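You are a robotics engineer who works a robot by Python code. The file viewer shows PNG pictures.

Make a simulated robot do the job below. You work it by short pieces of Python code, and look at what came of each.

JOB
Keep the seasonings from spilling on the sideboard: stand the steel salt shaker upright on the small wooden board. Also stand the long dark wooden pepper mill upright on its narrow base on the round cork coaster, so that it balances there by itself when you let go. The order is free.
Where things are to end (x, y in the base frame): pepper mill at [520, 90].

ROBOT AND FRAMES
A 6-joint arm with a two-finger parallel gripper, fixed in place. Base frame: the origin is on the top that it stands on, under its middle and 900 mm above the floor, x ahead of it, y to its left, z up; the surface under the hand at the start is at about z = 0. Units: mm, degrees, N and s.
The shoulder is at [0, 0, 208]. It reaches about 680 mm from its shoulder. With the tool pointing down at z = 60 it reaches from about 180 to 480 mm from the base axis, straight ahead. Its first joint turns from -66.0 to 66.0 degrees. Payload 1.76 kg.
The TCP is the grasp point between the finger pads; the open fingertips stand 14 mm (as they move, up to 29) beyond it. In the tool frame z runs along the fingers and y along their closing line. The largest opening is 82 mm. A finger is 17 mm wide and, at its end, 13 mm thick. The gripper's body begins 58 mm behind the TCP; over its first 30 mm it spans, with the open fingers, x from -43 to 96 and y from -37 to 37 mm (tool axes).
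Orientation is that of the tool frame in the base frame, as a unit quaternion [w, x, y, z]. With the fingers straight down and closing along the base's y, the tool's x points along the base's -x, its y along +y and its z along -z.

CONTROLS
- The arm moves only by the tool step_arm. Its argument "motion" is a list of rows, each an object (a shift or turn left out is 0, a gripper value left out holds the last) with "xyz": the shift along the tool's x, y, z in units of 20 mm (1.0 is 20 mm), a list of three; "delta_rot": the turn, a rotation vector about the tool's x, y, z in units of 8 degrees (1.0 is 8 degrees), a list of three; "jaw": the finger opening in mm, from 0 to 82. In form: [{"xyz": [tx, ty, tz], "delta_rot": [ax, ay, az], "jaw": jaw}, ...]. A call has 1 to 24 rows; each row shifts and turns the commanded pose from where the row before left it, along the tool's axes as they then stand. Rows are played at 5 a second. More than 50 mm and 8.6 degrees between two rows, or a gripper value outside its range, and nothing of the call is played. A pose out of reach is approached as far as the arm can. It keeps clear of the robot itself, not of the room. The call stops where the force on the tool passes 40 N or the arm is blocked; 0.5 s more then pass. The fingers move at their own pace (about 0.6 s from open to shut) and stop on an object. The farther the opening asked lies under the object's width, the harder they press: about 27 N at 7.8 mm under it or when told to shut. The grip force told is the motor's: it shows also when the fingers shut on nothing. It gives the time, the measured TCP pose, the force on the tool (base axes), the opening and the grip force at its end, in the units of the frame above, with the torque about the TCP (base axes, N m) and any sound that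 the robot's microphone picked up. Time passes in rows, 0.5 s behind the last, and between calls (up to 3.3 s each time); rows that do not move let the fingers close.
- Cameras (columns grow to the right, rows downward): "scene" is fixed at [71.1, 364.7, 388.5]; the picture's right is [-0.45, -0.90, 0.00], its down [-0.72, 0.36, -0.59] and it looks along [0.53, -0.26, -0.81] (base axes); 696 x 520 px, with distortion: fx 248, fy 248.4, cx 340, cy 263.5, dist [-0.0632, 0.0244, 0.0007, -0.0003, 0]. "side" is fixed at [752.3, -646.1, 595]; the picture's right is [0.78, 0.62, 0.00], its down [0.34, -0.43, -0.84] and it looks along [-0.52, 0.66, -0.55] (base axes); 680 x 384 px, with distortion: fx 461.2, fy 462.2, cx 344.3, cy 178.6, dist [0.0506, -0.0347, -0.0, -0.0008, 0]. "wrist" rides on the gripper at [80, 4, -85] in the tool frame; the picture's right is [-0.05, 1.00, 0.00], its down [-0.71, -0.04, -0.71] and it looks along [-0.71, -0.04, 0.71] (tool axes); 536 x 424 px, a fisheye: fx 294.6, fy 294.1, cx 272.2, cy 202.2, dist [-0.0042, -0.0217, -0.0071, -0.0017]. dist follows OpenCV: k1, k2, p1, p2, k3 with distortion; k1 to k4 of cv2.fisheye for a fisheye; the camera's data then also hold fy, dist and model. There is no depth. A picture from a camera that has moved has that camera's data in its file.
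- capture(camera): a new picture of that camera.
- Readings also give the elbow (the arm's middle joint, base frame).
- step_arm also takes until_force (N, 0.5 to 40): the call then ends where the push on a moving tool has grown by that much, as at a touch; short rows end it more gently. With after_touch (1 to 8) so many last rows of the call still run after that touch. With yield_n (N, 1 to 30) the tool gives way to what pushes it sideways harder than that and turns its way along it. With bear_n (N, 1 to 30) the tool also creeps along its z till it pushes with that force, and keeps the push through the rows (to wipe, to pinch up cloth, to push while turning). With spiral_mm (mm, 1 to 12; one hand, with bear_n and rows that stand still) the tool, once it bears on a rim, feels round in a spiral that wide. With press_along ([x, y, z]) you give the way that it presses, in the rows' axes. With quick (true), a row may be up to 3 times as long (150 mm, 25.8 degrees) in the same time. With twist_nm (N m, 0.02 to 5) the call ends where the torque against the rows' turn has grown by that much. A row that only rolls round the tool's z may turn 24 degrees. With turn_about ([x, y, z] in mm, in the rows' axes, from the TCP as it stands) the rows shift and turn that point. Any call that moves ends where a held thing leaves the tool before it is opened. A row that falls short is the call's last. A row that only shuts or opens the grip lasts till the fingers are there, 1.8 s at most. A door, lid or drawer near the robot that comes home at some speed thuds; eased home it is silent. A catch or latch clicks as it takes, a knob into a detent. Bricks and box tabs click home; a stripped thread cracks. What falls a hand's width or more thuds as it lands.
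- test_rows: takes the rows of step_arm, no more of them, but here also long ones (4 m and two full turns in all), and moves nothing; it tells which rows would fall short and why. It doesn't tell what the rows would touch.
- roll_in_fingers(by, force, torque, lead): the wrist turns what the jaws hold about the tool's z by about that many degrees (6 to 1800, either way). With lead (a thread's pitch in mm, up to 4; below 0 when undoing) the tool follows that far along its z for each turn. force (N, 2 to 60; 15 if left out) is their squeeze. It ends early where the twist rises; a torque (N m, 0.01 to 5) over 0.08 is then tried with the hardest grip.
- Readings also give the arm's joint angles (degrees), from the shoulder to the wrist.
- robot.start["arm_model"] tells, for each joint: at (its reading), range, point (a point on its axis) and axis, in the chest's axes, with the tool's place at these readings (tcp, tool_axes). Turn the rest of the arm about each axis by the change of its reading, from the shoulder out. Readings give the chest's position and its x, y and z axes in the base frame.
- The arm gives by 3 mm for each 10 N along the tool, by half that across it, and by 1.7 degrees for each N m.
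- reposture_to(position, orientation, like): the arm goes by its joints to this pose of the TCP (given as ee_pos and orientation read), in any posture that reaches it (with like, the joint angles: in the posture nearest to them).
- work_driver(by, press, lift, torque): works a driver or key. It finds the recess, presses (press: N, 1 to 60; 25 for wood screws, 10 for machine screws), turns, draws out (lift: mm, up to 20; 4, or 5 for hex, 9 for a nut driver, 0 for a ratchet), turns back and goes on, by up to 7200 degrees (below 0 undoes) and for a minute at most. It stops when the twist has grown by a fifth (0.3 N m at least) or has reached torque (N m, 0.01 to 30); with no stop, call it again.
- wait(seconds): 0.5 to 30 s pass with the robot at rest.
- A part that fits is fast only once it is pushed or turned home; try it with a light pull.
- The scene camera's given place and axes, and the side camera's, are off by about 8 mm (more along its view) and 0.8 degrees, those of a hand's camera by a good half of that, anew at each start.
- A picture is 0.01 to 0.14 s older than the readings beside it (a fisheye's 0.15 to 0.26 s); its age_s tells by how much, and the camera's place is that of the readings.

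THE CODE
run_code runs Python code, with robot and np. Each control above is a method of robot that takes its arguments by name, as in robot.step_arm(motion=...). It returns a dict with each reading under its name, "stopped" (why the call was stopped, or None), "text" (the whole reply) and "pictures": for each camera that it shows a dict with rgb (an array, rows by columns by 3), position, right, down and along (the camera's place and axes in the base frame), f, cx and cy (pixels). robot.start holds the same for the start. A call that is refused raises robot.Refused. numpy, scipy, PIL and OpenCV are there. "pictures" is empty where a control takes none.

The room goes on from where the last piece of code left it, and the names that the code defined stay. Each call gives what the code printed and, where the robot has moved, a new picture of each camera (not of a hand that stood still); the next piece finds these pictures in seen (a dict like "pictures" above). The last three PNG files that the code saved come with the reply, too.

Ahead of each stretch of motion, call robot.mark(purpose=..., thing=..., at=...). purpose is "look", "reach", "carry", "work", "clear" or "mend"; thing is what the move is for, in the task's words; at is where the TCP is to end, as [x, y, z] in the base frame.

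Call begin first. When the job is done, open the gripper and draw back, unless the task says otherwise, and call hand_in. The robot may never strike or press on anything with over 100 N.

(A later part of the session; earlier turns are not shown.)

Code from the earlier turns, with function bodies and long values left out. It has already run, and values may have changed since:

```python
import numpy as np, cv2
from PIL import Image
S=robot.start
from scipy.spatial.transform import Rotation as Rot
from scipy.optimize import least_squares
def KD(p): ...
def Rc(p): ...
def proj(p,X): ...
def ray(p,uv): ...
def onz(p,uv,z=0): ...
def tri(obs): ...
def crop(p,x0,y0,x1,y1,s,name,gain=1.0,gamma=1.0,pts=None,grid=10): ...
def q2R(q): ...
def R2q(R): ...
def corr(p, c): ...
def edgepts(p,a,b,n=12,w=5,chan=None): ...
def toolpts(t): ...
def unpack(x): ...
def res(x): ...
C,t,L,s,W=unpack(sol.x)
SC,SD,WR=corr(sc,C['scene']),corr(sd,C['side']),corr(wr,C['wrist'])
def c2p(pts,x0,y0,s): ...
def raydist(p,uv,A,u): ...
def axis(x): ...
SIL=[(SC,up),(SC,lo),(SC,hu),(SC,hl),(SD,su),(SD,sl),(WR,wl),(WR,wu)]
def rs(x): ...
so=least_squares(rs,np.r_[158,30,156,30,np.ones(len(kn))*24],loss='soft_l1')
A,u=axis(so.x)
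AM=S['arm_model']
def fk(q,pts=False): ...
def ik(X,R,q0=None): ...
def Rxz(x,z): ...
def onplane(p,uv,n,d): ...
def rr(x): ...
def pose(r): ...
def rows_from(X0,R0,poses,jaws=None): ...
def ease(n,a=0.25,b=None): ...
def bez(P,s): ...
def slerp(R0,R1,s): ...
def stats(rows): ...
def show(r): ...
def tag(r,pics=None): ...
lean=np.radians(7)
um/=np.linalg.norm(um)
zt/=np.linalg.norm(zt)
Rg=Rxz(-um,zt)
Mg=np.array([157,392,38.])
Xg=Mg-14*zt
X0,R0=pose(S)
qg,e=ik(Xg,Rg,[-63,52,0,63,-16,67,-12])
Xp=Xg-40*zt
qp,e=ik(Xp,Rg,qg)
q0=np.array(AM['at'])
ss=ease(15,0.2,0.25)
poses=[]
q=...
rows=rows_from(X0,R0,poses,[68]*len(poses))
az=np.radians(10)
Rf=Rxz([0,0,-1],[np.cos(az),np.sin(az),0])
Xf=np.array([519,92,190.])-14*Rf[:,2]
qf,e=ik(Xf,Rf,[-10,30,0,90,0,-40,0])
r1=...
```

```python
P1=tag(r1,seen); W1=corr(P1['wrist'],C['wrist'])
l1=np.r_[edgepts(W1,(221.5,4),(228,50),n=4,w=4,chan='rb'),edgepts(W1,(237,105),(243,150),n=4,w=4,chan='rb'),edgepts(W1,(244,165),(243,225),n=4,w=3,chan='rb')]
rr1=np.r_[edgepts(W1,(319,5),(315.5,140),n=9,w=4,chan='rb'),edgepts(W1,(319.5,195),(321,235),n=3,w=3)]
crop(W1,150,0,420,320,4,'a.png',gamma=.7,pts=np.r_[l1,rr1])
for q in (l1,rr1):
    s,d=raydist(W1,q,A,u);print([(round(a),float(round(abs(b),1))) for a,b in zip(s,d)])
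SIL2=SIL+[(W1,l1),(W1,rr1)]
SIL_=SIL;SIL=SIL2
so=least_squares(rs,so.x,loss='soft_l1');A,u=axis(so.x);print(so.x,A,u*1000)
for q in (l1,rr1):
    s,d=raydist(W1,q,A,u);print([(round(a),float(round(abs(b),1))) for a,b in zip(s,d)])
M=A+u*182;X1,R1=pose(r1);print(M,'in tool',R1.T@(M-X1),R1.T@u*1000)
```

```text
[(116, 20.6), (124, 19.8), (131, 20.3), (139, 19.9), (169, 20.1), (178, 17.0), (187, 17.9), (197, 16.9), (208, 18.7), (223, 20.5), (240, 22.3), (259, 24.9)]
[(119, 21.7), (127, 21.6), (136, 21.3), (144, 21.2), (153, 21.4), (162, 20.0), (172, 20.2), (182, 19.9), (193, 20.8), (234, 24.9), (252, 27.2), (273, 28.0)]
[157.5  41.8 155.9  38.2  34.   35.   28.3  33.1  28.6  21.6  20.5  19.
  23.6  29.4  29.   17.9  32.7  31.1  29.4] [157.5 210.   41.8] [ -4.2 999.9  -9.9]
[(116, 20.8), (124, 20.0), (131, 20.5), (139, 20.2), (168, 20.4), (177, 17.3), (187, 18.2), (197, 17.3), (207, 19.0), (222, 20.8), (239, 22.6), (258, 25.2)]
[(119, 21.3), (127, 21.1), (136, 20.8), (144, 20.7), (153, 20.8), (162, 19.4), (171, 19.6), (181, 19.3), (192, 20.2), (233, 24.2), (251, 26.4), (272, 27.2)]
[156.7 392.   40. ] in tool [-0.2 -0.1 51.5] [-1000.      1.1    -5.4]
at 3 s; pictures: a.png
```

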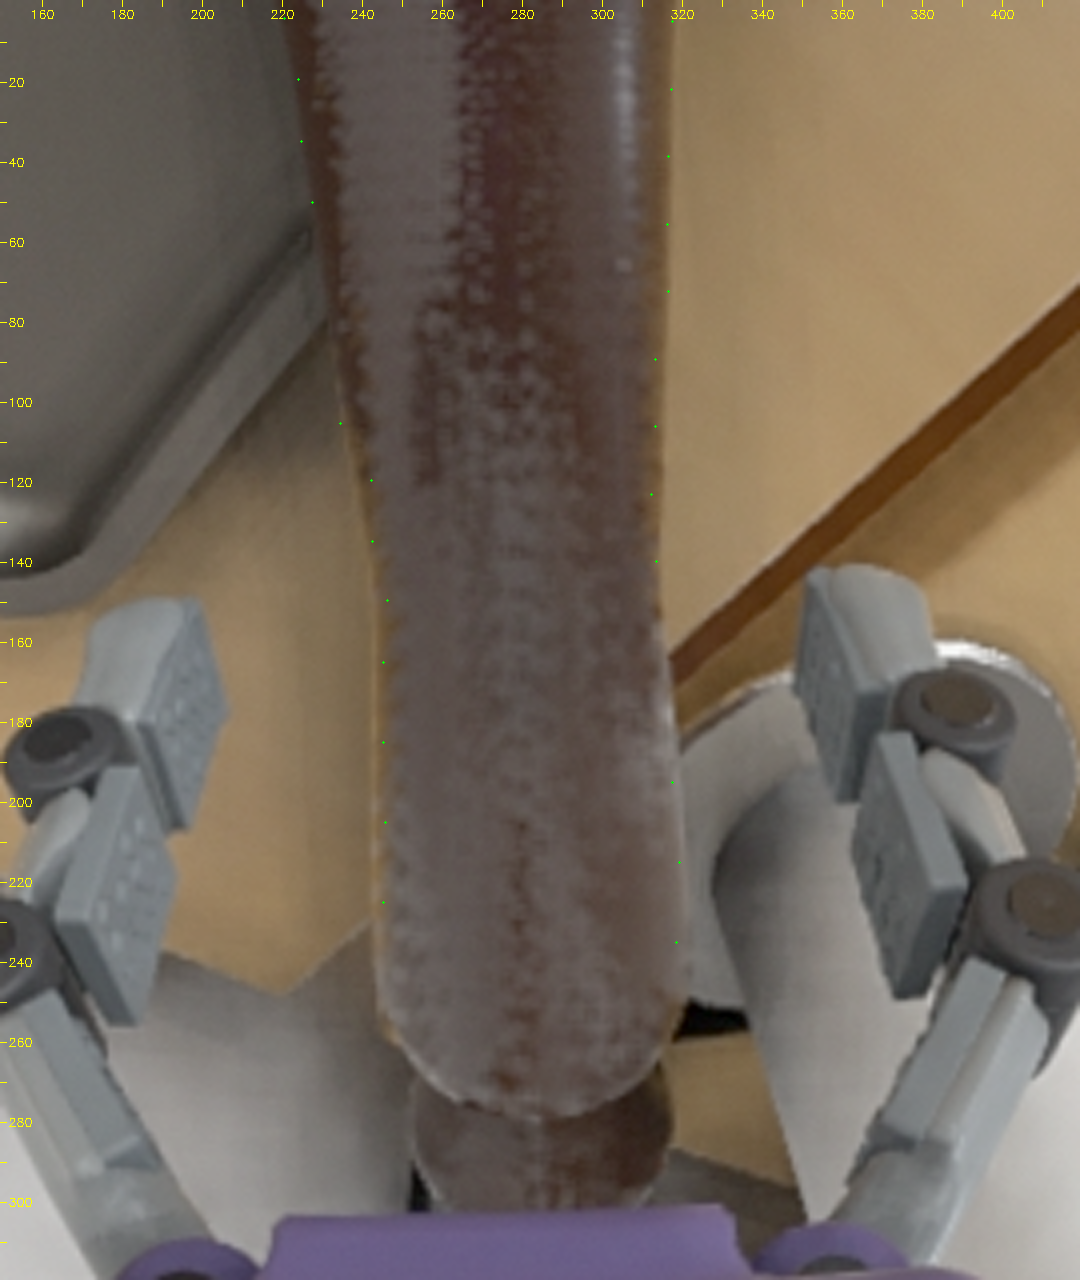

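```python
ss=ease(5,0.3,0.4);ds=np.diff(np.r_[0,ss])*39
rows=[{'xyz':[0,0,float(d/20)]} for d in ds]+[{'jaw':0}]
robot.mark(purpose='reach',thing='pepper mill',at=[float(v) for v in X1+39*R1[:,2]])
r=robot.step_arm(motion=rows);show(r);r2=r
```

```text
{'stopped': None, 'time': 5.8, 'ee_pos': [159.2, 392.3, 53.0], 'orientation': [0.047, 0.707, -0.705, -0.038], 'wrist_force': [0.1, -0.7, 3.7], 'wrist_torque': [-0.07, 0.0, 0.03], 'grip_width': 42.4, 'grasp_force': 26.6, 'joint angles': [-63.4, 53.1, 0.0, 61.5, -16.0, 68.5, -12.0], 'elbow': [90.4, 179.1, 329.8], "joints allow a turn about the tool's z of": [180.0, -160.0]}
at 6 s; pictures: scene, wrist, side
```

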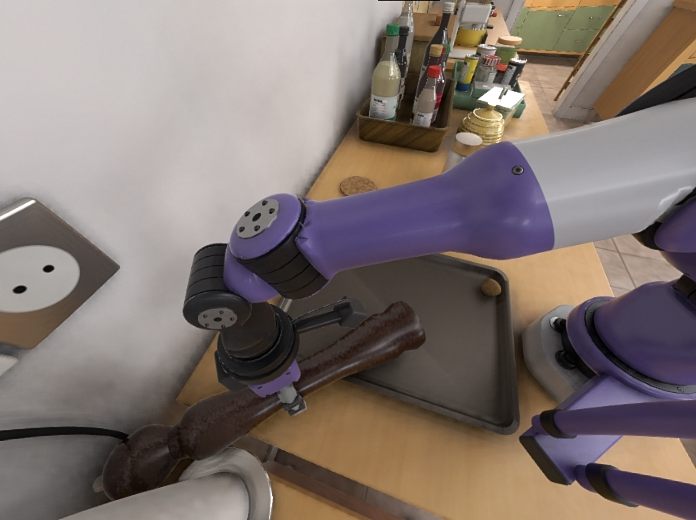

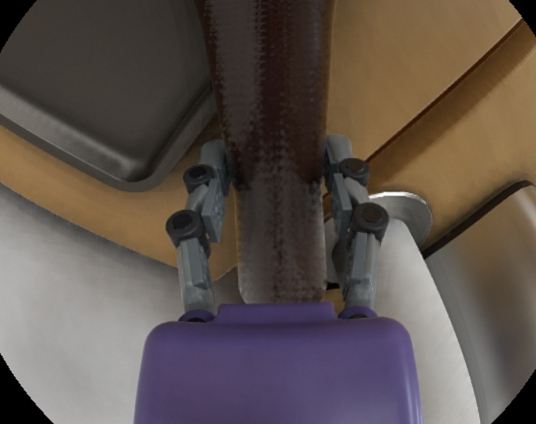

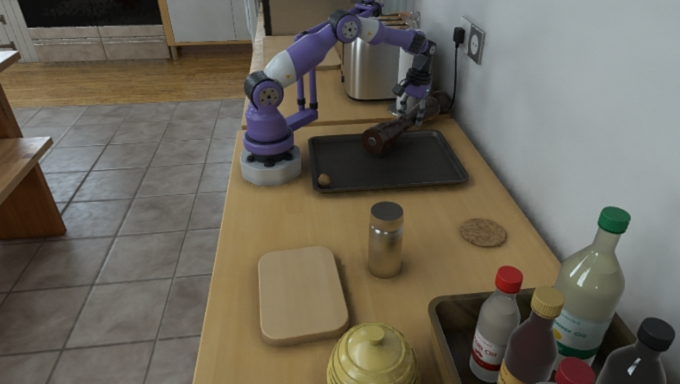

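```python
X2,R2=pose(r2)
prof_s=np.array([-4,10,22,35,70,110,150,190,230,270,300,320,345,365,385,401.]); prof_r=np.array([34.5,35,29,33,28.6,22,20.5,20,23.6,29.5,29,19,33,31,22,6.])
sg=182.; dz=13.
def millpts(X,R):
    s=np.linspace(-4,401,82); return X+dz*R[:,2]-np.outer(s-sg,R[:,0]),np.interp(s,prof_s,prof_r)
def clear(X,R):
    P,r=millpts(X,R); uz=abs(R[2,0])
    wall=((780-P[:,0]-P[:,1])/2**.5-r).min()
    low=(P[:,2]-r*np.sqrt(max(0,1-uz**2))).min()
    roll=(np.hypot(np.maximum(np.hypot(P[:,0]-77,P[:,1]-511)-36,0),np.maximum(P[:,2]-270,0))-r).min()
    cab=(np.hypot(P[:,0]-190,P[:,1]-580)-r).min()
    cam=(np.linalg.norm(P-SC['position'],axis=1)-r).min()
    return np.array([wall,low,roll,cab,cam])
def Rmill(pitch,yaw,lean):
    p,y=np.radians(pitch),np.radians(yaw)
    u=np.array([np.cos(p)*np.cos(y),np.cos(p)*np.sin(y),np.sin(p)]); z=np.array([np.sin(p)*np.cos(y),np.sin(p)*np.sin(y),-np.cos(p)])
    z=Rot.from_rotvec(u*np.radians(lean)).apply(z); return Rxz(-u,z)
print(np.degrees(Rot.from_matrix(Rmill(-1,90.2,7).T@R2).as_rotvec()))
Xl=X2+np.array([1,-14,30.])
def sm(t): t=np.clip(t,0,1); return t*t*(3-2*t)
def carry(Xs,Rs,Xe,Re,n=24):
    out=[]
    D0=Rot.from_matrix(Rmill(-1,90.2,7).T@Rs).as_rotvec(); D1=Rot.from_matrix(Rmill(90,10,0).T@Re).as_rotvec()
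    for s in ease(n,0.2,0.25):
        X=bez([Xs,Xs+[8,-60,110],[370,200,275],Xe],s)
        pit=np.interp(s,[0,.06,.9,1],[-1,1.5,86,90])
        yaw=90.2-80.2*(0.55*sm(s)+0.45*s)
        R=Rmill(pit,yaw,7*(1-sm(s*2)))@Rot.from_rotvec(D0*(1-s)+D1*s).as_matrix()
        out.append((X,R))
    return out
Xh=np.array([518,93,186+4+25.])-dz*Rf[:,2]
ps=carry(Xl,R2,Xh,Rf);stats(rows_from(Xl,R2,ps))
q=r2['joint angles']
for X,R in [(X2,R2),(Xl,R2)]+ps:
    q,e=ik(X,R,q);print(X,q,round(e,1),clear(X,R))
```

```text
[ 0.1 -0.3 -0. ]
n 24 max mm 30.2 max deg 7.91
[159.2 392.3  53. ] [-63.3  52.9   0.   61.7 -16.   68.4 -12.1] 0.0 [ -1.9   5.1  15.3   2.7 328.8]
[160.2 378.3  83. ] [-62.2  46.5   0.   66.2 -17.4  70.4 -11.8] 0.0 [  7.3  35.1  17.9   6.1 300.6]
[160.4 377.3  84.9] [-62.   45.8   0.   66.8 -17.5  70.1 -11.6] 0.0 [  7.3  37.7  18.3   5.8 298.9]
[161.  374.1  90.4] [-61.5  44.    0.   68.8 -17.7  69.3 -11.3] 0.0 [  7.2  42.   19.8   4.5 294. ]
[162.9 368.7  99.5] [-60.7  40.9   0.   71.9 -17.9  68.1 -10.8] 0.0 [  6.4  47.5  23.7   1.2 285.9]
[166.9 360.7 112. ] [-59.1  35.4   0.   78.3 -17.9  63.8 -10.9] 0.0 [  4.   49.2  32.2  -2.6 272.7]
[174.3 349.8 127.4] [-56.6  28.3   0.   86.4 -17.7  57.7 -11.1] 0.0 [  0.1  48.9  47.8   8.8 254.5]
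[184.9 337.2 143.1] [-53.6  21.4   0.   93.9 -17.2  51.6 -11.1] 0.0 [ -4.4  48.4  70.   35.4 237.3]
[197.9 323.9 157.9] [-50.5  15.    0.  100.5 -16.5  45.7 -10.9] 0.0 [ -8.3  48.   97.2  68.8 225. ]
[213.2 309.9 171.8] [-47.2   9.4   0.  106.2 -15.5  39.9 -10.4] 0.0 [-10.9  47.5 128.4 106.1 218.9]
[230.5 295.2 184.6] [-43.8   4.5   0.  111.1 -14.5  34.2  -9.8] 0.0 [-11.5  47.1 162.6 145.1 219.9]
[249.5 280.  196.2] [-40.3   0.6   0.  115.2 -13.4  28.4  -9. ] 0.0 [ -9.7  46.7 199.2 186.1 227.9]
[270.1 264.1 206.5] [-36.8  -2.2   0.  118.6 -12.4  22.2  -8.1] 0.0 [ -5.2  46.4 236.1 228.  242.2]
[291.9 247.9 215.4] [-33.   -3.9   0.  121.4 -11.7  15.7  -7.3] 0.0 [  1.9  46.  270.3 269.6 261.5]
[314.8 231.2 222.8] [-29.6  -4.4   0.  123.5 -10.7   8.5  -6.5] 0.0 [ 11.4  45.7 304.8 309.5 284.5]
[338.4 214.1 228.5] [-26.6  -3.6   0.  125.   -9.3   0.7  -5.7] 0.0 [ 22.6  45.3 327.7 347.7 309.6]
[362.6 196.8 232.6] [-23.9  -1.5   0.  125.9  -7.6  -7.8  -4.8] 0.0 [ 34.7  44.8 347.5 383.8 336. ]
[387.1 179.3 234.8] [-21.6   1.9   0.  125.8  -5.7 -16.7  -3.7] 0.0 [ 46.5  44.1 372.2 415.7 362.7]
[411.6 161.6 235.1] [-19.5   6.6   0.  124.9  -3.7 -26.   -2.5] 0.0 [ 58.6  43.2 401.4 436.9 389.2]
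[436.  143.8 233.4] [-17.4  12.5   0.  122.8  -1.7 -35.2  -1.2] 0.0 [ 70.6  42.  434.9 462.9 415. ]
[457.9 127.5 229.9] [-15.5  18.7   0.  119.8  -0.1 -43.4  -0.1] 0.0 [ 80.7  40.4 468.2 490.3 435.1]
[475.4 114.2 225.7] [-13.7  23.3   0.  116.4   0.8 -46.8   0.6] 0.0 [ 83.8  37.6 493.7 512.8 452.8]
[488.7 103.9 221.5] [-12.3  26.7   0.  113.4   1.  -48.5   0.8] 0.0 [ 85.   34.3 512.7 530.1 467.2]
[498.   96.6 218.1] [-11.2  29.2   0.  111.1   0.8 -49.6   0.6] 0.0 [ 85.9  31.5 526.1 542.5 477.2]
[503.4  92.2 215.8] [-10.5  30.7   0.  109.7   0.5 -50.3   0.4] 0.0 [ 85.3  29.6 534.1 549.9 483.1]
[505.2  90.7 215. ] [-10.3  31.2   0.  109.3   0.4 -50.5   0.3] 0.0 [ 84.6  29.  536.8 552.3 485. ]
at 6 s; pictures: none, as the robot has not moved
```

```python
Xl=X2+np.array([0,-22,30.])
def carry(Xs,Rs,Xe,Re,n=24):
    out=[]
    D0=Rot.from_matrix(Rmill(-1,90.2,7).T@Rs).as_rotvec(); D1=Rot.from_matrix(Rmill(90,10,0).T@Re).as_rotvec()
    for s in ease(n,0.2,0.25):
        X=bez([Xs,Xs+[0,-125,105],[345,150,245],Xe],s)
        pit=np.interp(s,[0,.06,.9,1],[-1,1.5,86,90])
        yaw=90.2-80.2*(0.7*sm(s)+0.3*s)
        R=Rmill(pit,yaw,7*(1-sm(s*2)))@Rot.from_rotvec(D0*(1-s)+D1*s).as_matrix()
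        out.append((X,R))
    return out
ps=carry(Xl,R2,Xh,Rf);stats(rows_from(Xl,R2,ps))
q=r2['joint angles']
for X,R in [(X2,R2),(Xl,R2)]+ps:
    q,e=ik(X,R,q);print(X,q,round(e,1),clear(X,R))
lift=[(bez([X2,X2+[0,-2,16],Xl],s),R2) for s in ease(5,.4,.4)]
rows=rows_from(X2,R2,lift)
print(robot.test_rows(motion=rows)['text'])
robot.mark(purpose='carry',thing='pepper mill',at=[float(v) for v in Xh-[0,0,25]])
r=robot.step_arm(motion=rows);show(r);r3=r
```

```text
n 24 max mm 28.7 max deg 8.12
[159.2 392.3  53. ] [-63.3  52.9   0.   61.7 -16.   68.4 -12.1] 0.0 [ -1.9   5.1  15.3   2.7 328.8]
[159.2 370.3  83. ] [-61.9  44.2   0.   70.1 -16.   68.8 -13.4] 0.0 [ 13.6  35.1  14.4  10.6 300.6]
[159.2 368.2  84.8] [-61.7  43.3   0.   71.2 -16.   68.4 -13.5] 0.0 [ 14.7  37.6  14.3  11.1 298.9]
[159.5 361.8  90.1] [-61.1  40.7   0.   74.5 -15.9  67.1 -13.9] 0.0 [ 17.6  41.6  14.6  12.3 293.7]
[160.6 351.5  98.6] [-60.1  36.6   0.   79.3 -15.8  65.2 -14.3] 0.0 [ 21.5  46.6  17.4  14.4 284.1]
[163.6 337.2 110.2] [-57.9  30.1   0.   87.3 -16.1  60.5 -15. ] 0.0 [ 24.9  47.4  26.   20.9 268.2]
[169.6 319.4 124.3] [-54.5  22.    0.   96.6 -16.7  54.3 -15.6] 0.0 [ 27.2  45.8  43.7  37.4 248.3]
[178.7 300.9 138.5] [-50.4  14.3   0.  105.  -17.4  48.3 -16. ] 0.0 [ 28.   43.8  68.8  63.7 231.2]
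[190.2 282.9 151.7] [-45.9   7.4   0.  112.  -18.   42.7 -16. ] 0.0 [ 28.1  41.7  99.5  96.8 217.6]
[204.1 265.4 163.9] [-41.1   1.3   0.  117.9 -18.5  37.4 -15.8] 0.0 [ 28.4  39.6 134.5 134.8 209.8]
[220.1 248.5 175. ] [-36.2  -3.7   0.  122.7 -18.9  32.  -15.4] 0.0 [ 29.7  37.6 172.3 175.7 212. ]
[238.1 232.2 185.1] [-31.3  -7.5   0.  126.6 -19.2  26.4 -14.8] 0.0 [ 32.6  35.7 211.1 217.3 223.6]
[257.7 216.4 194.1] [-26.6  -9.9   0.  129.6 -19.3  20.4 -14.1] 0.0 [ 37.4  34.  251.2 259.  242.8]
[278.9 201.2 201.9] [-22.3 -11.    0.  131.9 -19.4  13.7 -13.4] 0.0 [ 44.1  32.6 291.7 300.3 266.9]
[301.4 186.5 208.6] [-18.8 -10.6   0.  133.4 -18.8   6.3 -12.7] 0.0 [ 52.5  31.5 325.4 339.7 292.6]
[325.  172.5 214. ] [-16.4  -8.8   0.  134.2 -17.3  -2.  -11.7] 0.0 [ 61.7  30.8 356.6 376.  318.3]
[349.6 159.  218.2] [-15.   -5.7   0.  134.2 -15.  -11.  -10.4] 0.0 [ 71.   30.4 372.1 409.5 344.4]
[374.9 146.1 221.1] [-14.2  -1.1   0.  133.2 -12.1 -20.4  -8.7] 0.0 [ 79.1  30.4 391.6 439.9 370.3]
[400.7 133.8 222.7] [-13.8   4.7   0.  131.   -8.9 -29.8  -6.6] 0.0 [ 86.5  30.8 415.9 457.8 395.5]
[426.9 122.1 222.9] [-13.4  11.4   0.  127.5  -5.5 -38.7  -4.2] 0.0 [ 92.8  31.4 444.9 478.1 419.3]
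[451.  111.9 221.8] [-12.9  18.2   0.  123.2  -2.5 -46.2  -2. ] 0.0 [ 96.8  32.3 474.7 500.4 437.1]
[470.6 104.  220.1] [-12.2  23.    0.  118.6  -0.4 -48.8  -0.3] 0.0 [ 94.6  32.  497.7 519.1 454.1]
[485.9  98.  218.2] [-11.5  26.6   0.  114.6   0.4 -49.6   0.3] 0.0 [ 91.2  30.9 514.8 533.6 467.9]
[496.7  93.9 216.5] [-10.9  29.1   0.  111.7   0.6 -50.1   0.5] 0.0 [ 88.7  29.9 527.  544.  477.5]
[503.1  91.5 215.4] [-10.4  30.7   0.  109.9   0.5 -50.4   0.4] 0.0 [ 86.   29.2 534.4 550.2 483.2]
[505.2  90.7 215. ] [-10.3  31.2   0.  109.3   0.4 -50.5   0.3] 0.0 [ 84.6  29.  536.8 552.3 485. ]
every row is in reach
{'stopped': None, 'time': 7.3, 'ee_pos': [160.1, 370.4, 81.7], 'orientation': [0.049, 0.707, -0.705, -0.037], 'wrist_force': [-0.8, 0.5, -6.6], 'wrist_torque': [0.05, -0.01, -0.01], 'grip_width': 42.4, 'grasp_force': 26.6, 'joint angles': [-61.8, 44.8, 0.0, 69.4, -16.3, 69.2, -13.3], 'elbow': [84.7, 159.1, 355.3], "joints allow a turn about the tool's z of": [180.0, -160.0]}
at 7 s; pictures: scene, wrist, side
```

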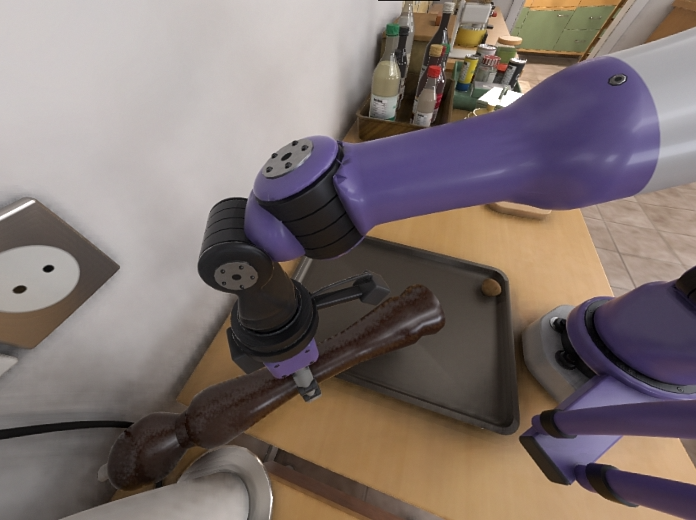

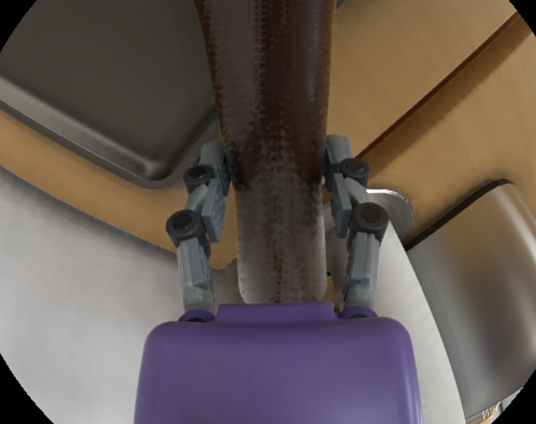

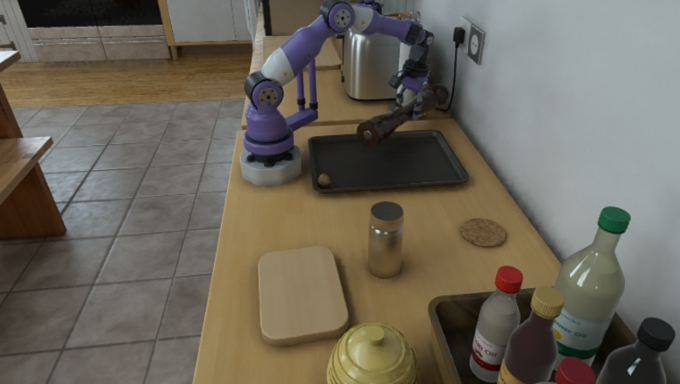

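```python
P3=tag(r3,seen);X3,R3=pose(r3)
def sil(p,B,u,ss):
    # B: point at s=0 ; returns the two outline curves
    out=[]
    r=np.interp(ss,prof_s,prof_r); P=B+np.outer(ss,u)
    v=p['position']-P; v-=np.outer(v@u,u); D=np.linalg.norm(v,axis=1); v/=D[:,None]; n=np.cross(u,v)
    c=r/D; sn=np.sqrt(1-c*c)
    for sgn in (1,-1): out.append(proj(p,P+(r*c)[:,None]*v+sgn*(r*sn)[:,None]*n))
    return out
def circ(p,Cc,u,r,n=36):
    a=np.cross(u,[.3,.5,.1]);a/=np.linalg.norm(a);b=np.cross(u,a);t=np.linspace(0,2*np.pi,n,endpoint=False)
    return proj(p,Cc+r*(np.outer(np.cos(t),a)+np.outer(np.sin(t),b)))
# mill in the tool frame as grasped
Bt=R2.T@(A-X2); ut=R2.T@u; print(Bt,ut*1000)
B3=X3+R3@Bt;u3=R3@ut
ss_=np.linspace(-4,401,60)
S3=corr(P3['scene'],C['scene']);D3=corr(P3['side'],C['side'])
crop(S3,80,260,460,510,4,'a.png',gamma=.7,pts=np.vstack(sil(S3,B3,u3,ss_)+[circ(S3,B3-4*u3,u3,34)]))
crop(D3,340,60,480,170,9,'b.png',gamma=.6,pts=np.vstack(sil(D3,B3,u3,ss_)+[circ(D3,B3-4*u3,u3,34),proj(D3,B3-4*u3)]))
```

```text
[182.1   0.8  13.7] [-1000.      0.9    -2.5]
at 7 s; pictures: a.png, b.png
```

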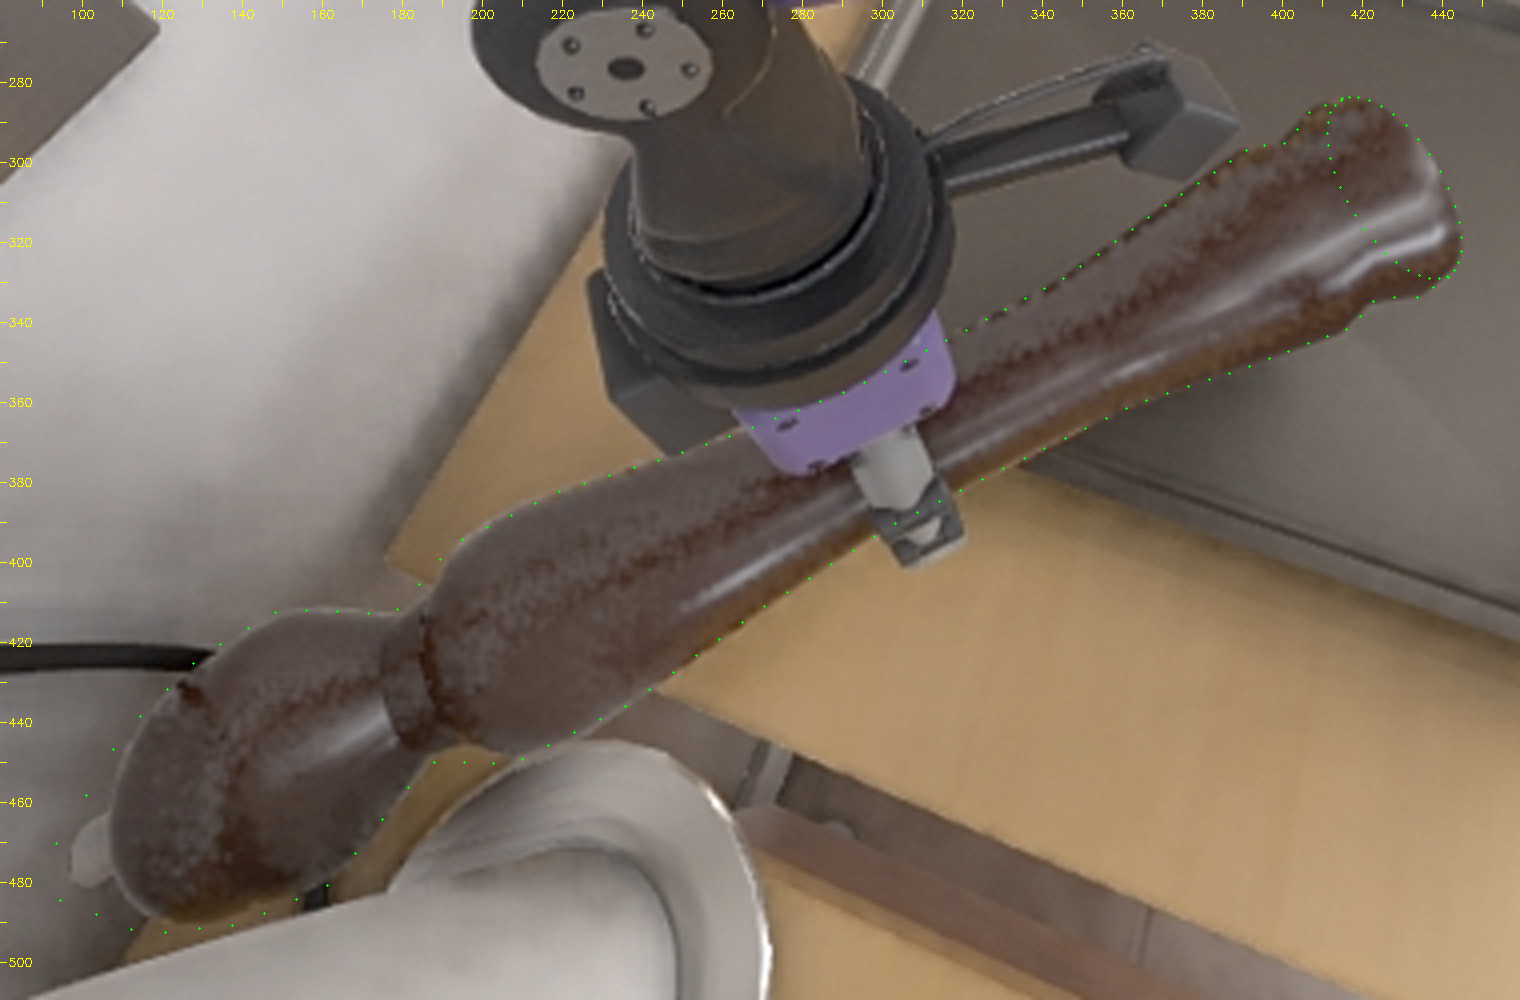

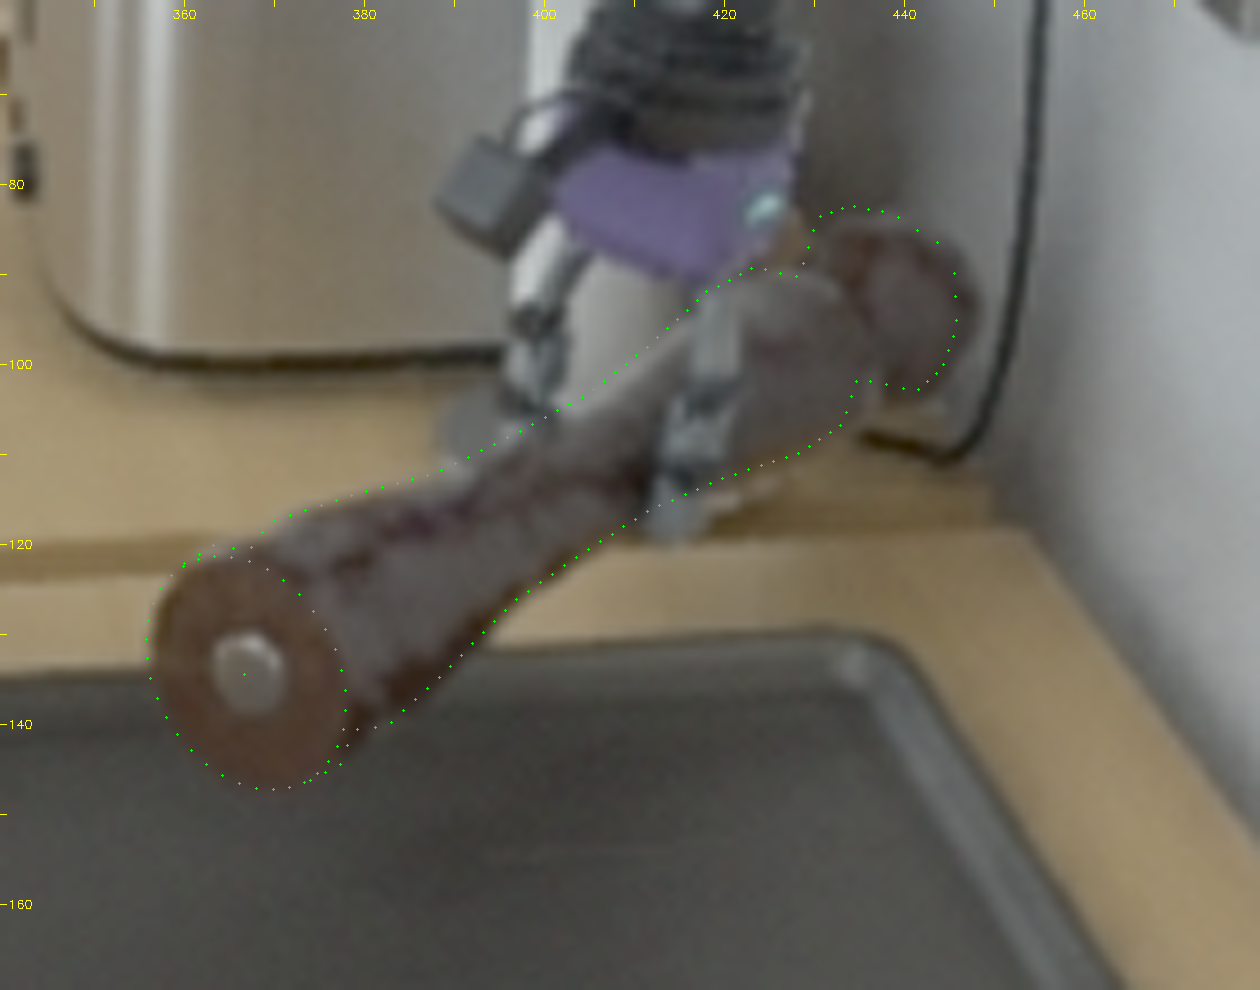

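```python
dz=13.5
Xh=np.array([518,93,186+4+20.])-dz*Rf[:,2]
ps=carry(X3,R3,Xh,Rf);rows=rows_from(X3,R3,ps);stats(rows)
print(np.min([clear(X,R) for X,R in ps],0))
tr=robot.test_rows(motion=rows)['text'];print(tr)
if 'every row' in tr:
    robot.mark(purpose='carry',thing='pepper mill',at=[float(v) for v in Xh-[0,0,20]])
    r=robot.step_arm(motion=rows);show(r);r4=r;print(Xh,R2q(Rf))
```

```text
n 24 max mm 28.6 max deg 8.13
[ 14.2  24.   15.   10.4 211.8]
every row is in reach
{'stopped': None, 'time': 12.4, 'ee_pos': [503.1, 88.9, 210.2], 'orientation': [0.702, -0.062, 0.707, 0.06], 'wrist_force': [0.1, 0.8, -6.4], 'wrist_torque': [-0.03, 0.09, 0.0], 'grip_width': 42.4, 'grasp_force': 26.5, 'joint angles': [-10.2, 31.5, 0.0, 110.0, 0.3, -51.1, 0.1], 'elbow': [141.0, 24.8, 393.1], "joints allow a turn about the tool's z of": [170.0, -170.0]}
[504.7  90.7 210. ] [np.float64(0.7044160264027587), np.float64(-0.06162841671621936), np.float64(0.7044160264027587), np.float64(0.06162841671621936)]
at 12 s; pictures: scene, wrist, side
```

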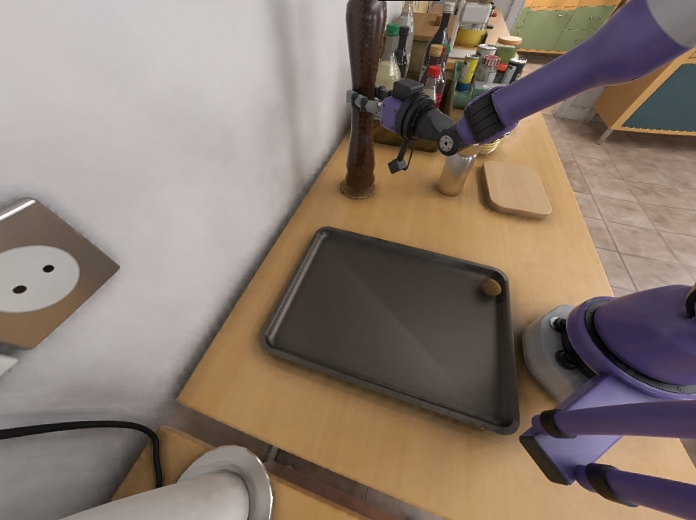

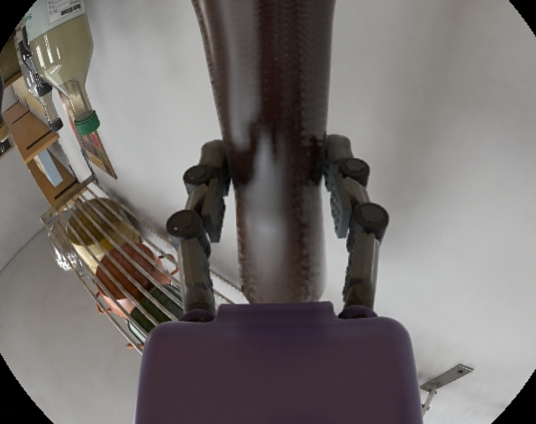

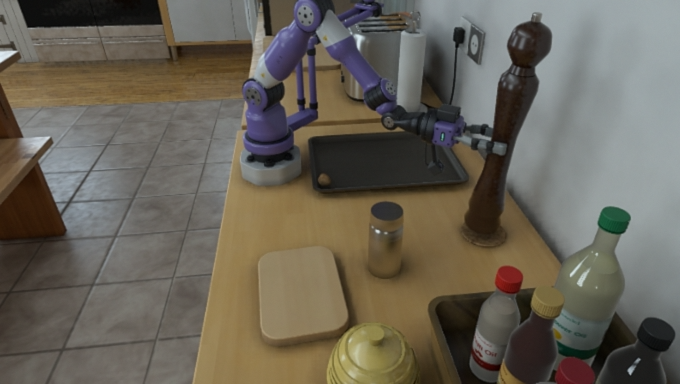

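```python
P4=tag(r4,seen);X4,R4=pose(r4)
B4=X4+R4@Bt;u4=R4@ut;print(B4-4*u4,u4*1000)
S4=corr(P4['scene'],C['scene']);D4=corr(P4['side'],C['side']);W4=corr(P4['wrist'],C['wrist'])
co=np.array([517.2,94,3])
crop(S4,310,0,420,210,6,'a.png',gamma=.7,pts=np.vstack(sil(S4,B4,u4,ss_)+[circ(S4,B4-4*u4,u4,34),circ(S4,co,[0,0,1],45)]))
crop(D4,440,0,580,260,5,'b.png',gamma=.6,pts=np.vstack(sil(D4,B4,u4,ss_)+[circ(D4,B4-4*u4,u4,34),circ(D4,co,[0,0,1],45)]))
crop(W4,150,0,420,320,4,'c.png',gamma=.7,pts=np.vstack(sil(W4,B4,u4,np.linspace(60,300,80))))
```

```text
[515.2  91.4  24. ] [   4.1    3.9 1000. ]
at 12 s; pictures: a.png, b.png, c.png
```

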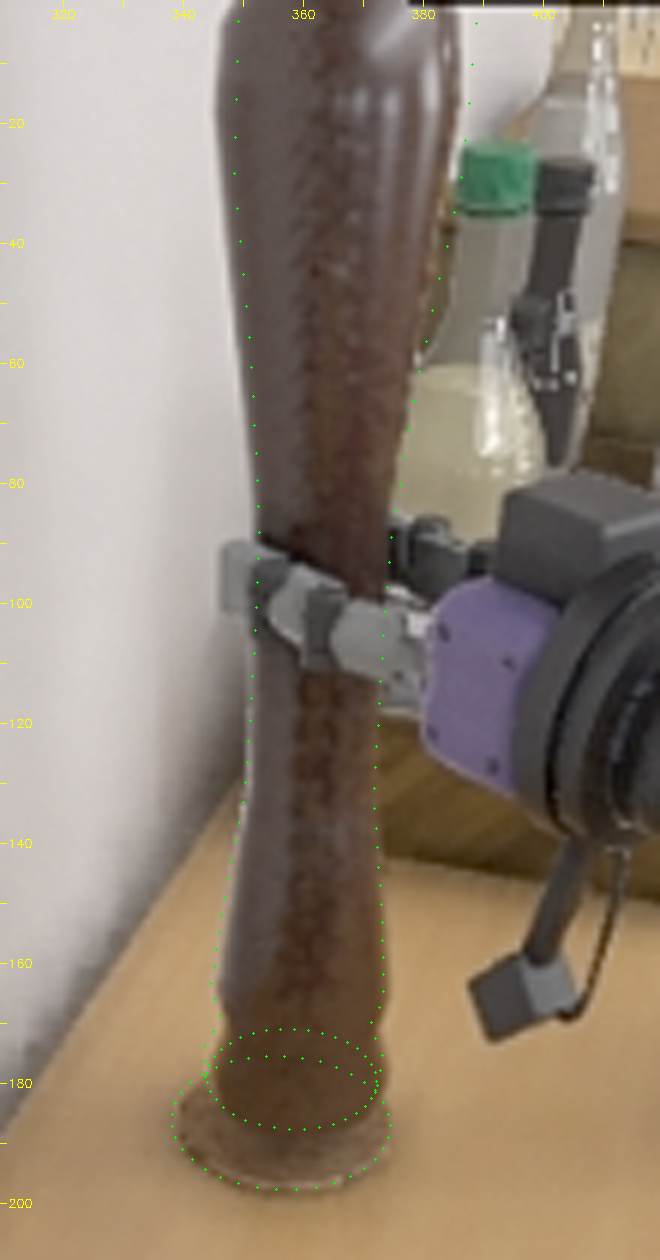

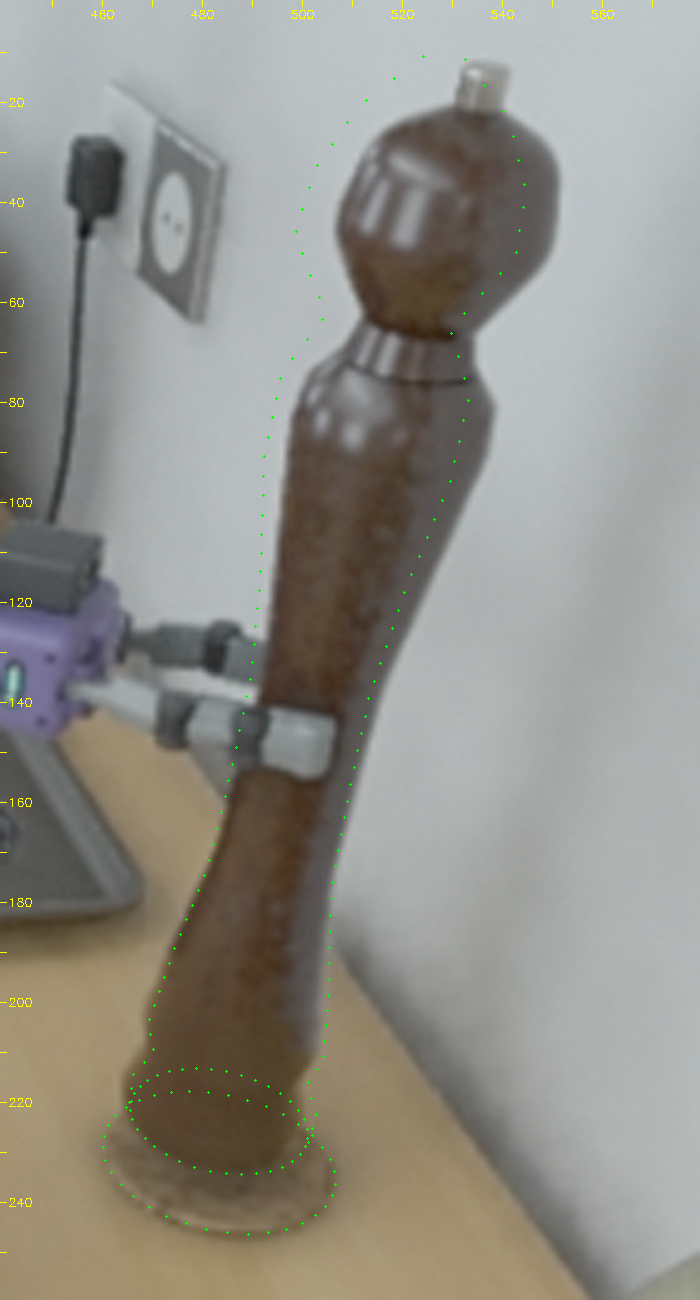

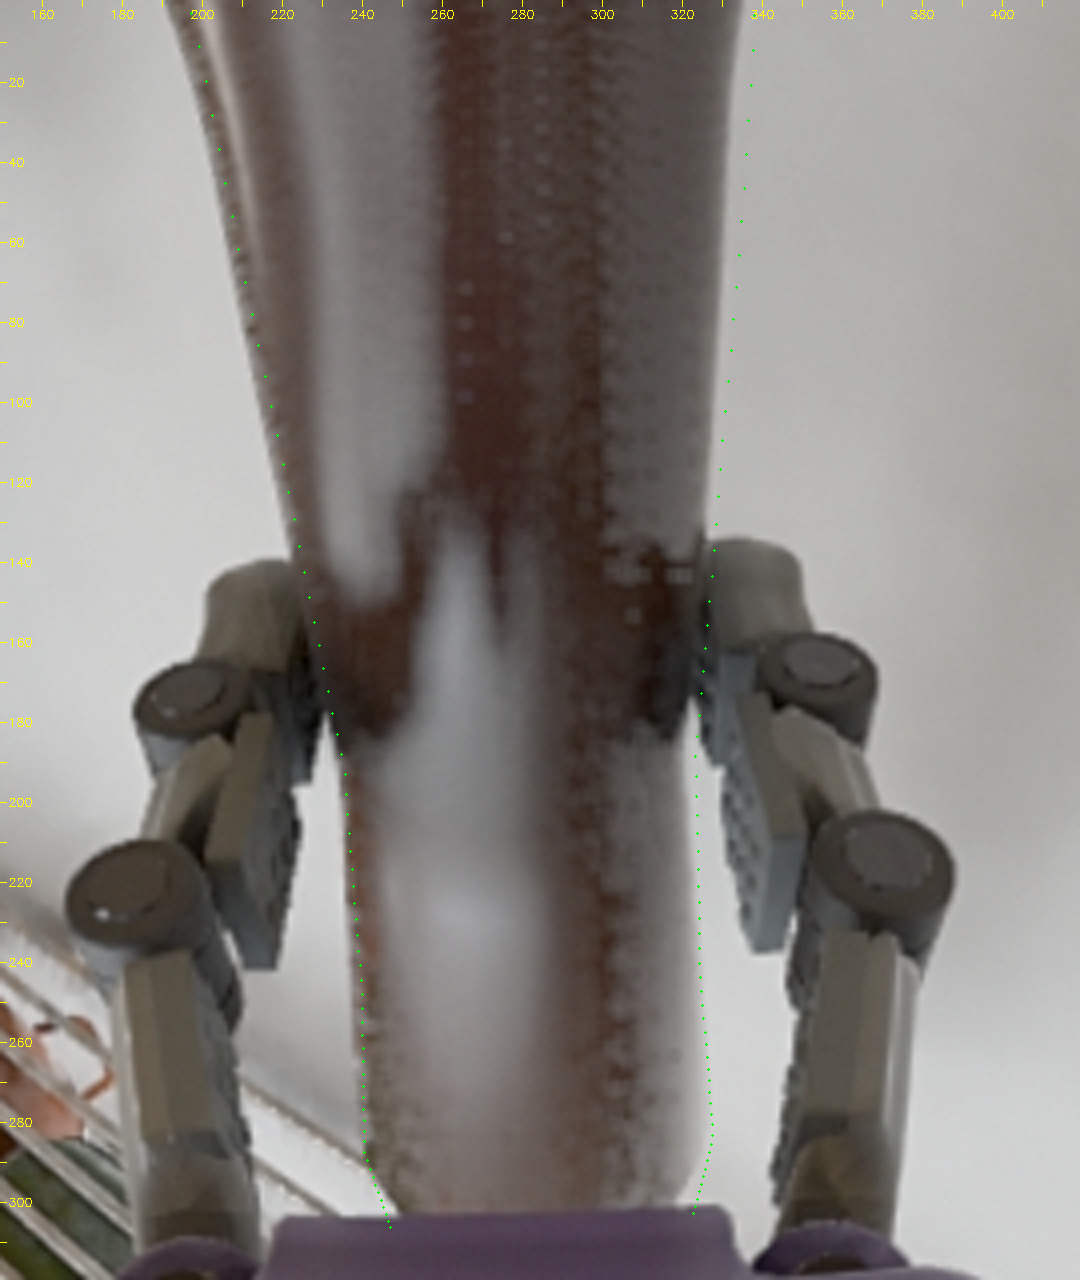

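```python
def rowedge(p,y,x0,x1,sign,chan=None):
    im=p['rgb'].astype(float); g=im.mean(2) if chan is None else im[...,chan]
    row=g[y-1:y+2,:].mean(0); xs=np.arange(x0,x1,.1)
    from scipy.interpolate import CubicSpline
    d=CubicSpline(np.arange(len(row)),row)(xs,1)*sign
    return (xs[np.argmax(d)],y)
dl=[rowedge(D4,y,x-3,x+3,-1) for x,y in ((507,42),(510,55),(498,85),(496,100),(494.5,115),(485,160),(481,173),(476,184),(470,196),(464,218))]
dr=[rowedge(D4,y,x-3,x+3,1) for x,y in ((551,40),(546,55),(537.5,85),(532,100),(524.5,115),(510,160),(507,173),(505,184),(503.5,200),(499.5,222))]
sl_=[rowedge(S4,y,x-2.5,x+2.5,-1) for x,y in ((345.5,15),(346,30),(348,48),(350,65),(351.5,80),(351.5,118),(350.5,132),(348.5,148),(346,162),(344.5,179))]
sr_=[rowedge(S4,y,x-2.5,x+2.5,1) for x,y in ((386,12),(384.5,30),(378,65),(375,80),(373,150),(374,162),(373.5,179))]
wl_=[rowedge(W4,y,x-4,x+4,-1) for x,y in ((192,4),(198,20),(204,45),(210,70),(215,100),(221,130),(234,195),(236,215),(237,240),(238,270))]
wr_=[rowedge(W4,y,x-4,x+4,1) for x,y in ((334,4),(332,20),(330,45),(329,70),(327,100),(325,125),(321,195),(322,215),(324,240),(326,270))]
SIL4=[(D4,dl,1.),(D4,dr,1.),(S4,sl_,1.),(S4,sr_,1.),(W4,wl_,.7),(W4,wr_,.7)]
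kn2=np.array([-5,10,22,35,70,110,150,190,230,270,300,320,345,365,385.])
def ax4(x):
    u=np.array([x[2],x[3],1000.]);u/=np.linalg.norm(u)
    return np.array([x[0],x[1],210.])-u*182,u
def rs4(x,sel=None):
    B,u=ax4(x);r=[]
    for i,(p,q,sg_) in enumerate(SIL4):
        if sel and p['name'] not in sel: continue
        s,d=raydist(p,q,B,u); r+=list((np.abs(d)-np.interp(s,kn2,x[4:]))/sg_)
    r+=list((x[4:]-so.x[4:])/1.)
    return np.array(r)
for sel in (None,('side','wrist'),('scene','wrist'),('scene','side')):
    s4=least_squares(rs4,np.r_[516,92,0,0,so.x[4:]],loss='soft_l1',args=(sel,))
    B,uu=ax4(s4.x);print(sel,s4.x[:4],'base',B-4*uu,'tool',R4.T@(B+182*uu-X4),R4.T@uu*1000,round(s4.cost,1))
    if sel is None: Bn,un=B,uu;print(s4.fun,s4.x[4:])
crop(S4,310,0,420,210,6,'a.png',gamma=.7,pts=np.vstack(sil(S4,Bn,un,ss_)+[circ(S4,Bn-4*un,un,34),sl_,sr_]))
crop(D4,440,0,580,260,5,'b.png',gamma=.6,pts=np.vstack(sil(D4,Bn,un,ss_)+[circ(D4,Bn-4*un,un,34),dl,dr]))
```

```text
None [519.2  91.4  46.   10.6] base [510.7  89.4  24.2] tool [ 0.1 -0.3 16.3] [-999.2    0.3   39.8] 8.1
[ 0.  -1.1  0.2 -0.3 -0.   0.1  0.3  0.2  0.2 -0.8 -0.2 -0.4  0.2 -0.1
  0.4  0.4 -0.1 -0.3 -0.3  0.2  0.7  0.1  0.7  0.6  0.  -1.  -1.5 -0.2
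  0.1  0.9  0.7  0.4  0.   0.3 -0.5 -0.3 -0.   1.1  0.4 -0.3 -0.2 -0.
  0.4  0.1 -0.1 -0.3 -0.   0.4 -0.2 -0.4  0.1  0.2  0.1  0.1  0.1  0.1
 -0.6 -0.   0.2  0.  -0.1 -1.1  0.1  0.3  0.9  1.1  0.4  1.7 -0.5 -1.
 -0.2  0. ] [34.  35.2 28.4 33.  27.5 21.7 20.8 19.8 24.7 29.8 30.6 17.4 31.7 30.8
 29.4]
('side', 'wrist') [519.2  91.4  46.1  11.3] base [510.7  89.3  24.2] tool [ 0.1 -0.3 16.3] [-999.2    0.9   40. ] 4.8
('scene', 'wrist') [519.1  91.4  44.7  10.7] base [510.8  89.4  24.2] tool [ 0.1 -0.3 16.2] [-999.3    0.6   38.5] 6.0
('scene', 'side') [519.2  91.6  46.5   9.8] base [510.5  89.7  24.2] tool [ 0.1 -0.1 16.3] [-999.2   -0.5   40.1] 6.5
at 12 s; pictures: a.png, b.png
```

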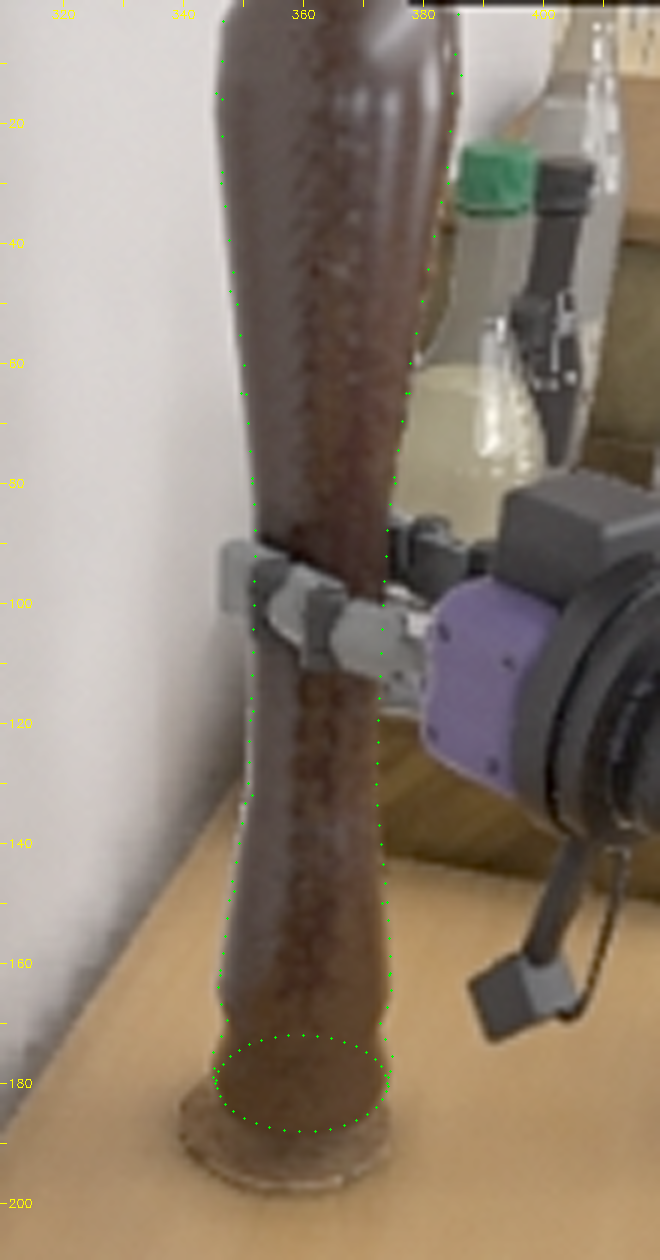

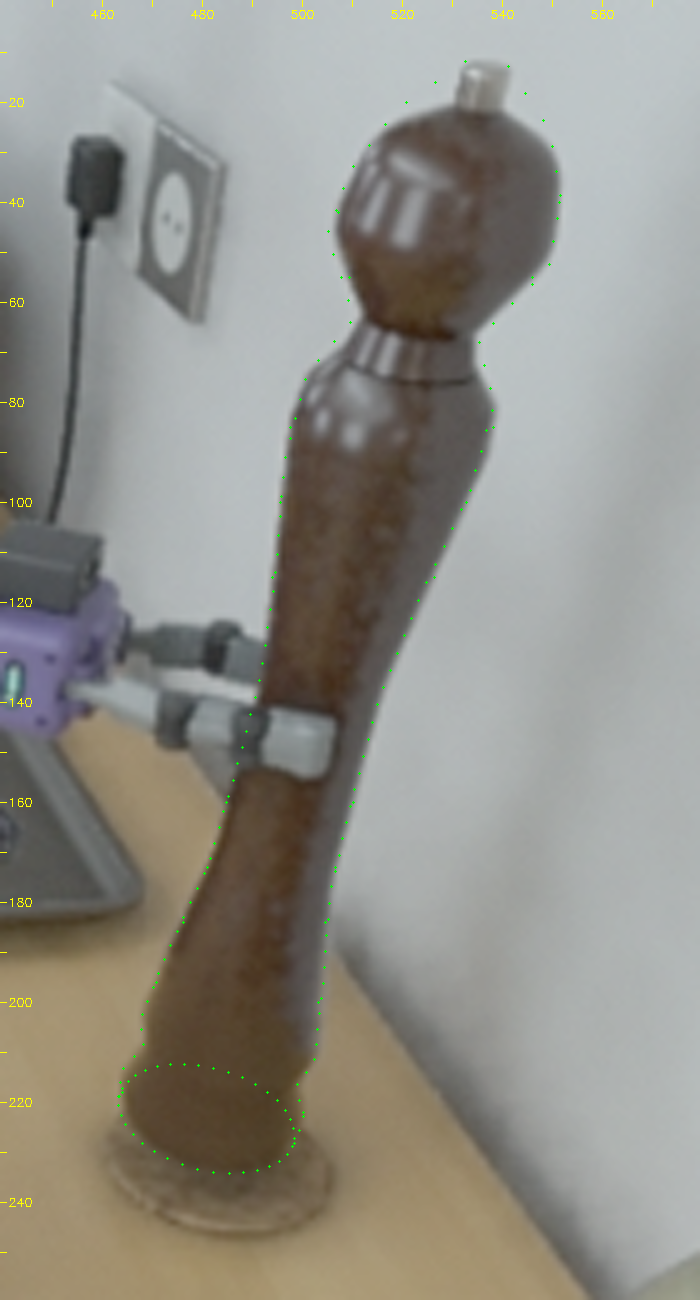

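```python
# clear view of the coaster: the pictures returned with the grasp
P2=tag(r2); print(P2.keys())
S2=corr(P2['scene'],C['scene']) if 'scene' in P2 else None
for z in (2,4,6):
    print(z,'side',onz(SD,(483,231.6),z),'wrist',onz(WR,(213,215.2),z))
if S2 is not None:
    a=crop(S2,330,165,385,205,14,None,pts=circ(S2,[517.2,94,3],[0,0,1],44.5,60),grid=5)
    b=crop(SD,455,212,510,252,14,None,pts=circ(SD,[517.2,94,3],[0,0,1],44.5,60),grid=5)
    c=crop(WR,186,195,241,235,14,None,pts=circ(WR,[517.2,94,3],[0,0,1],44.5,60),grid=5)
    Image.fromarray(np.vstack([np.hstack([a,b]),np.hstack([c,0*c])])).save('a.png')
```

```text
dict_keys([])
2 side [516.8  94.7   2. ] wrist [512.8  94.1   2. ]
4 side [517.6  92.2   4. ] wrist [510.6  94.8   4. ]
6 side [518.4  89.7   6. ] wrist [508.5  95.5   6. ]
at 12 s; pictures: none, as the robot has not moved
```

```python
cc=np.array([516.8,93.2,3.5])
ims=[crop(p,x,y,x+55,y+40,12,None,pts=circ(p,cc,[0,0,1],44,60),grid=5) for p,x,y in ((SC,330,165),(S4,330,165),(SD,455,212),(WR,186,195))]
Image.fromarray(np.vstack([np.hstack(ims[:2]),np.hstack(ims[2:])])).save('a.png')
```

```text
at 12 s; pictures: a.png
```

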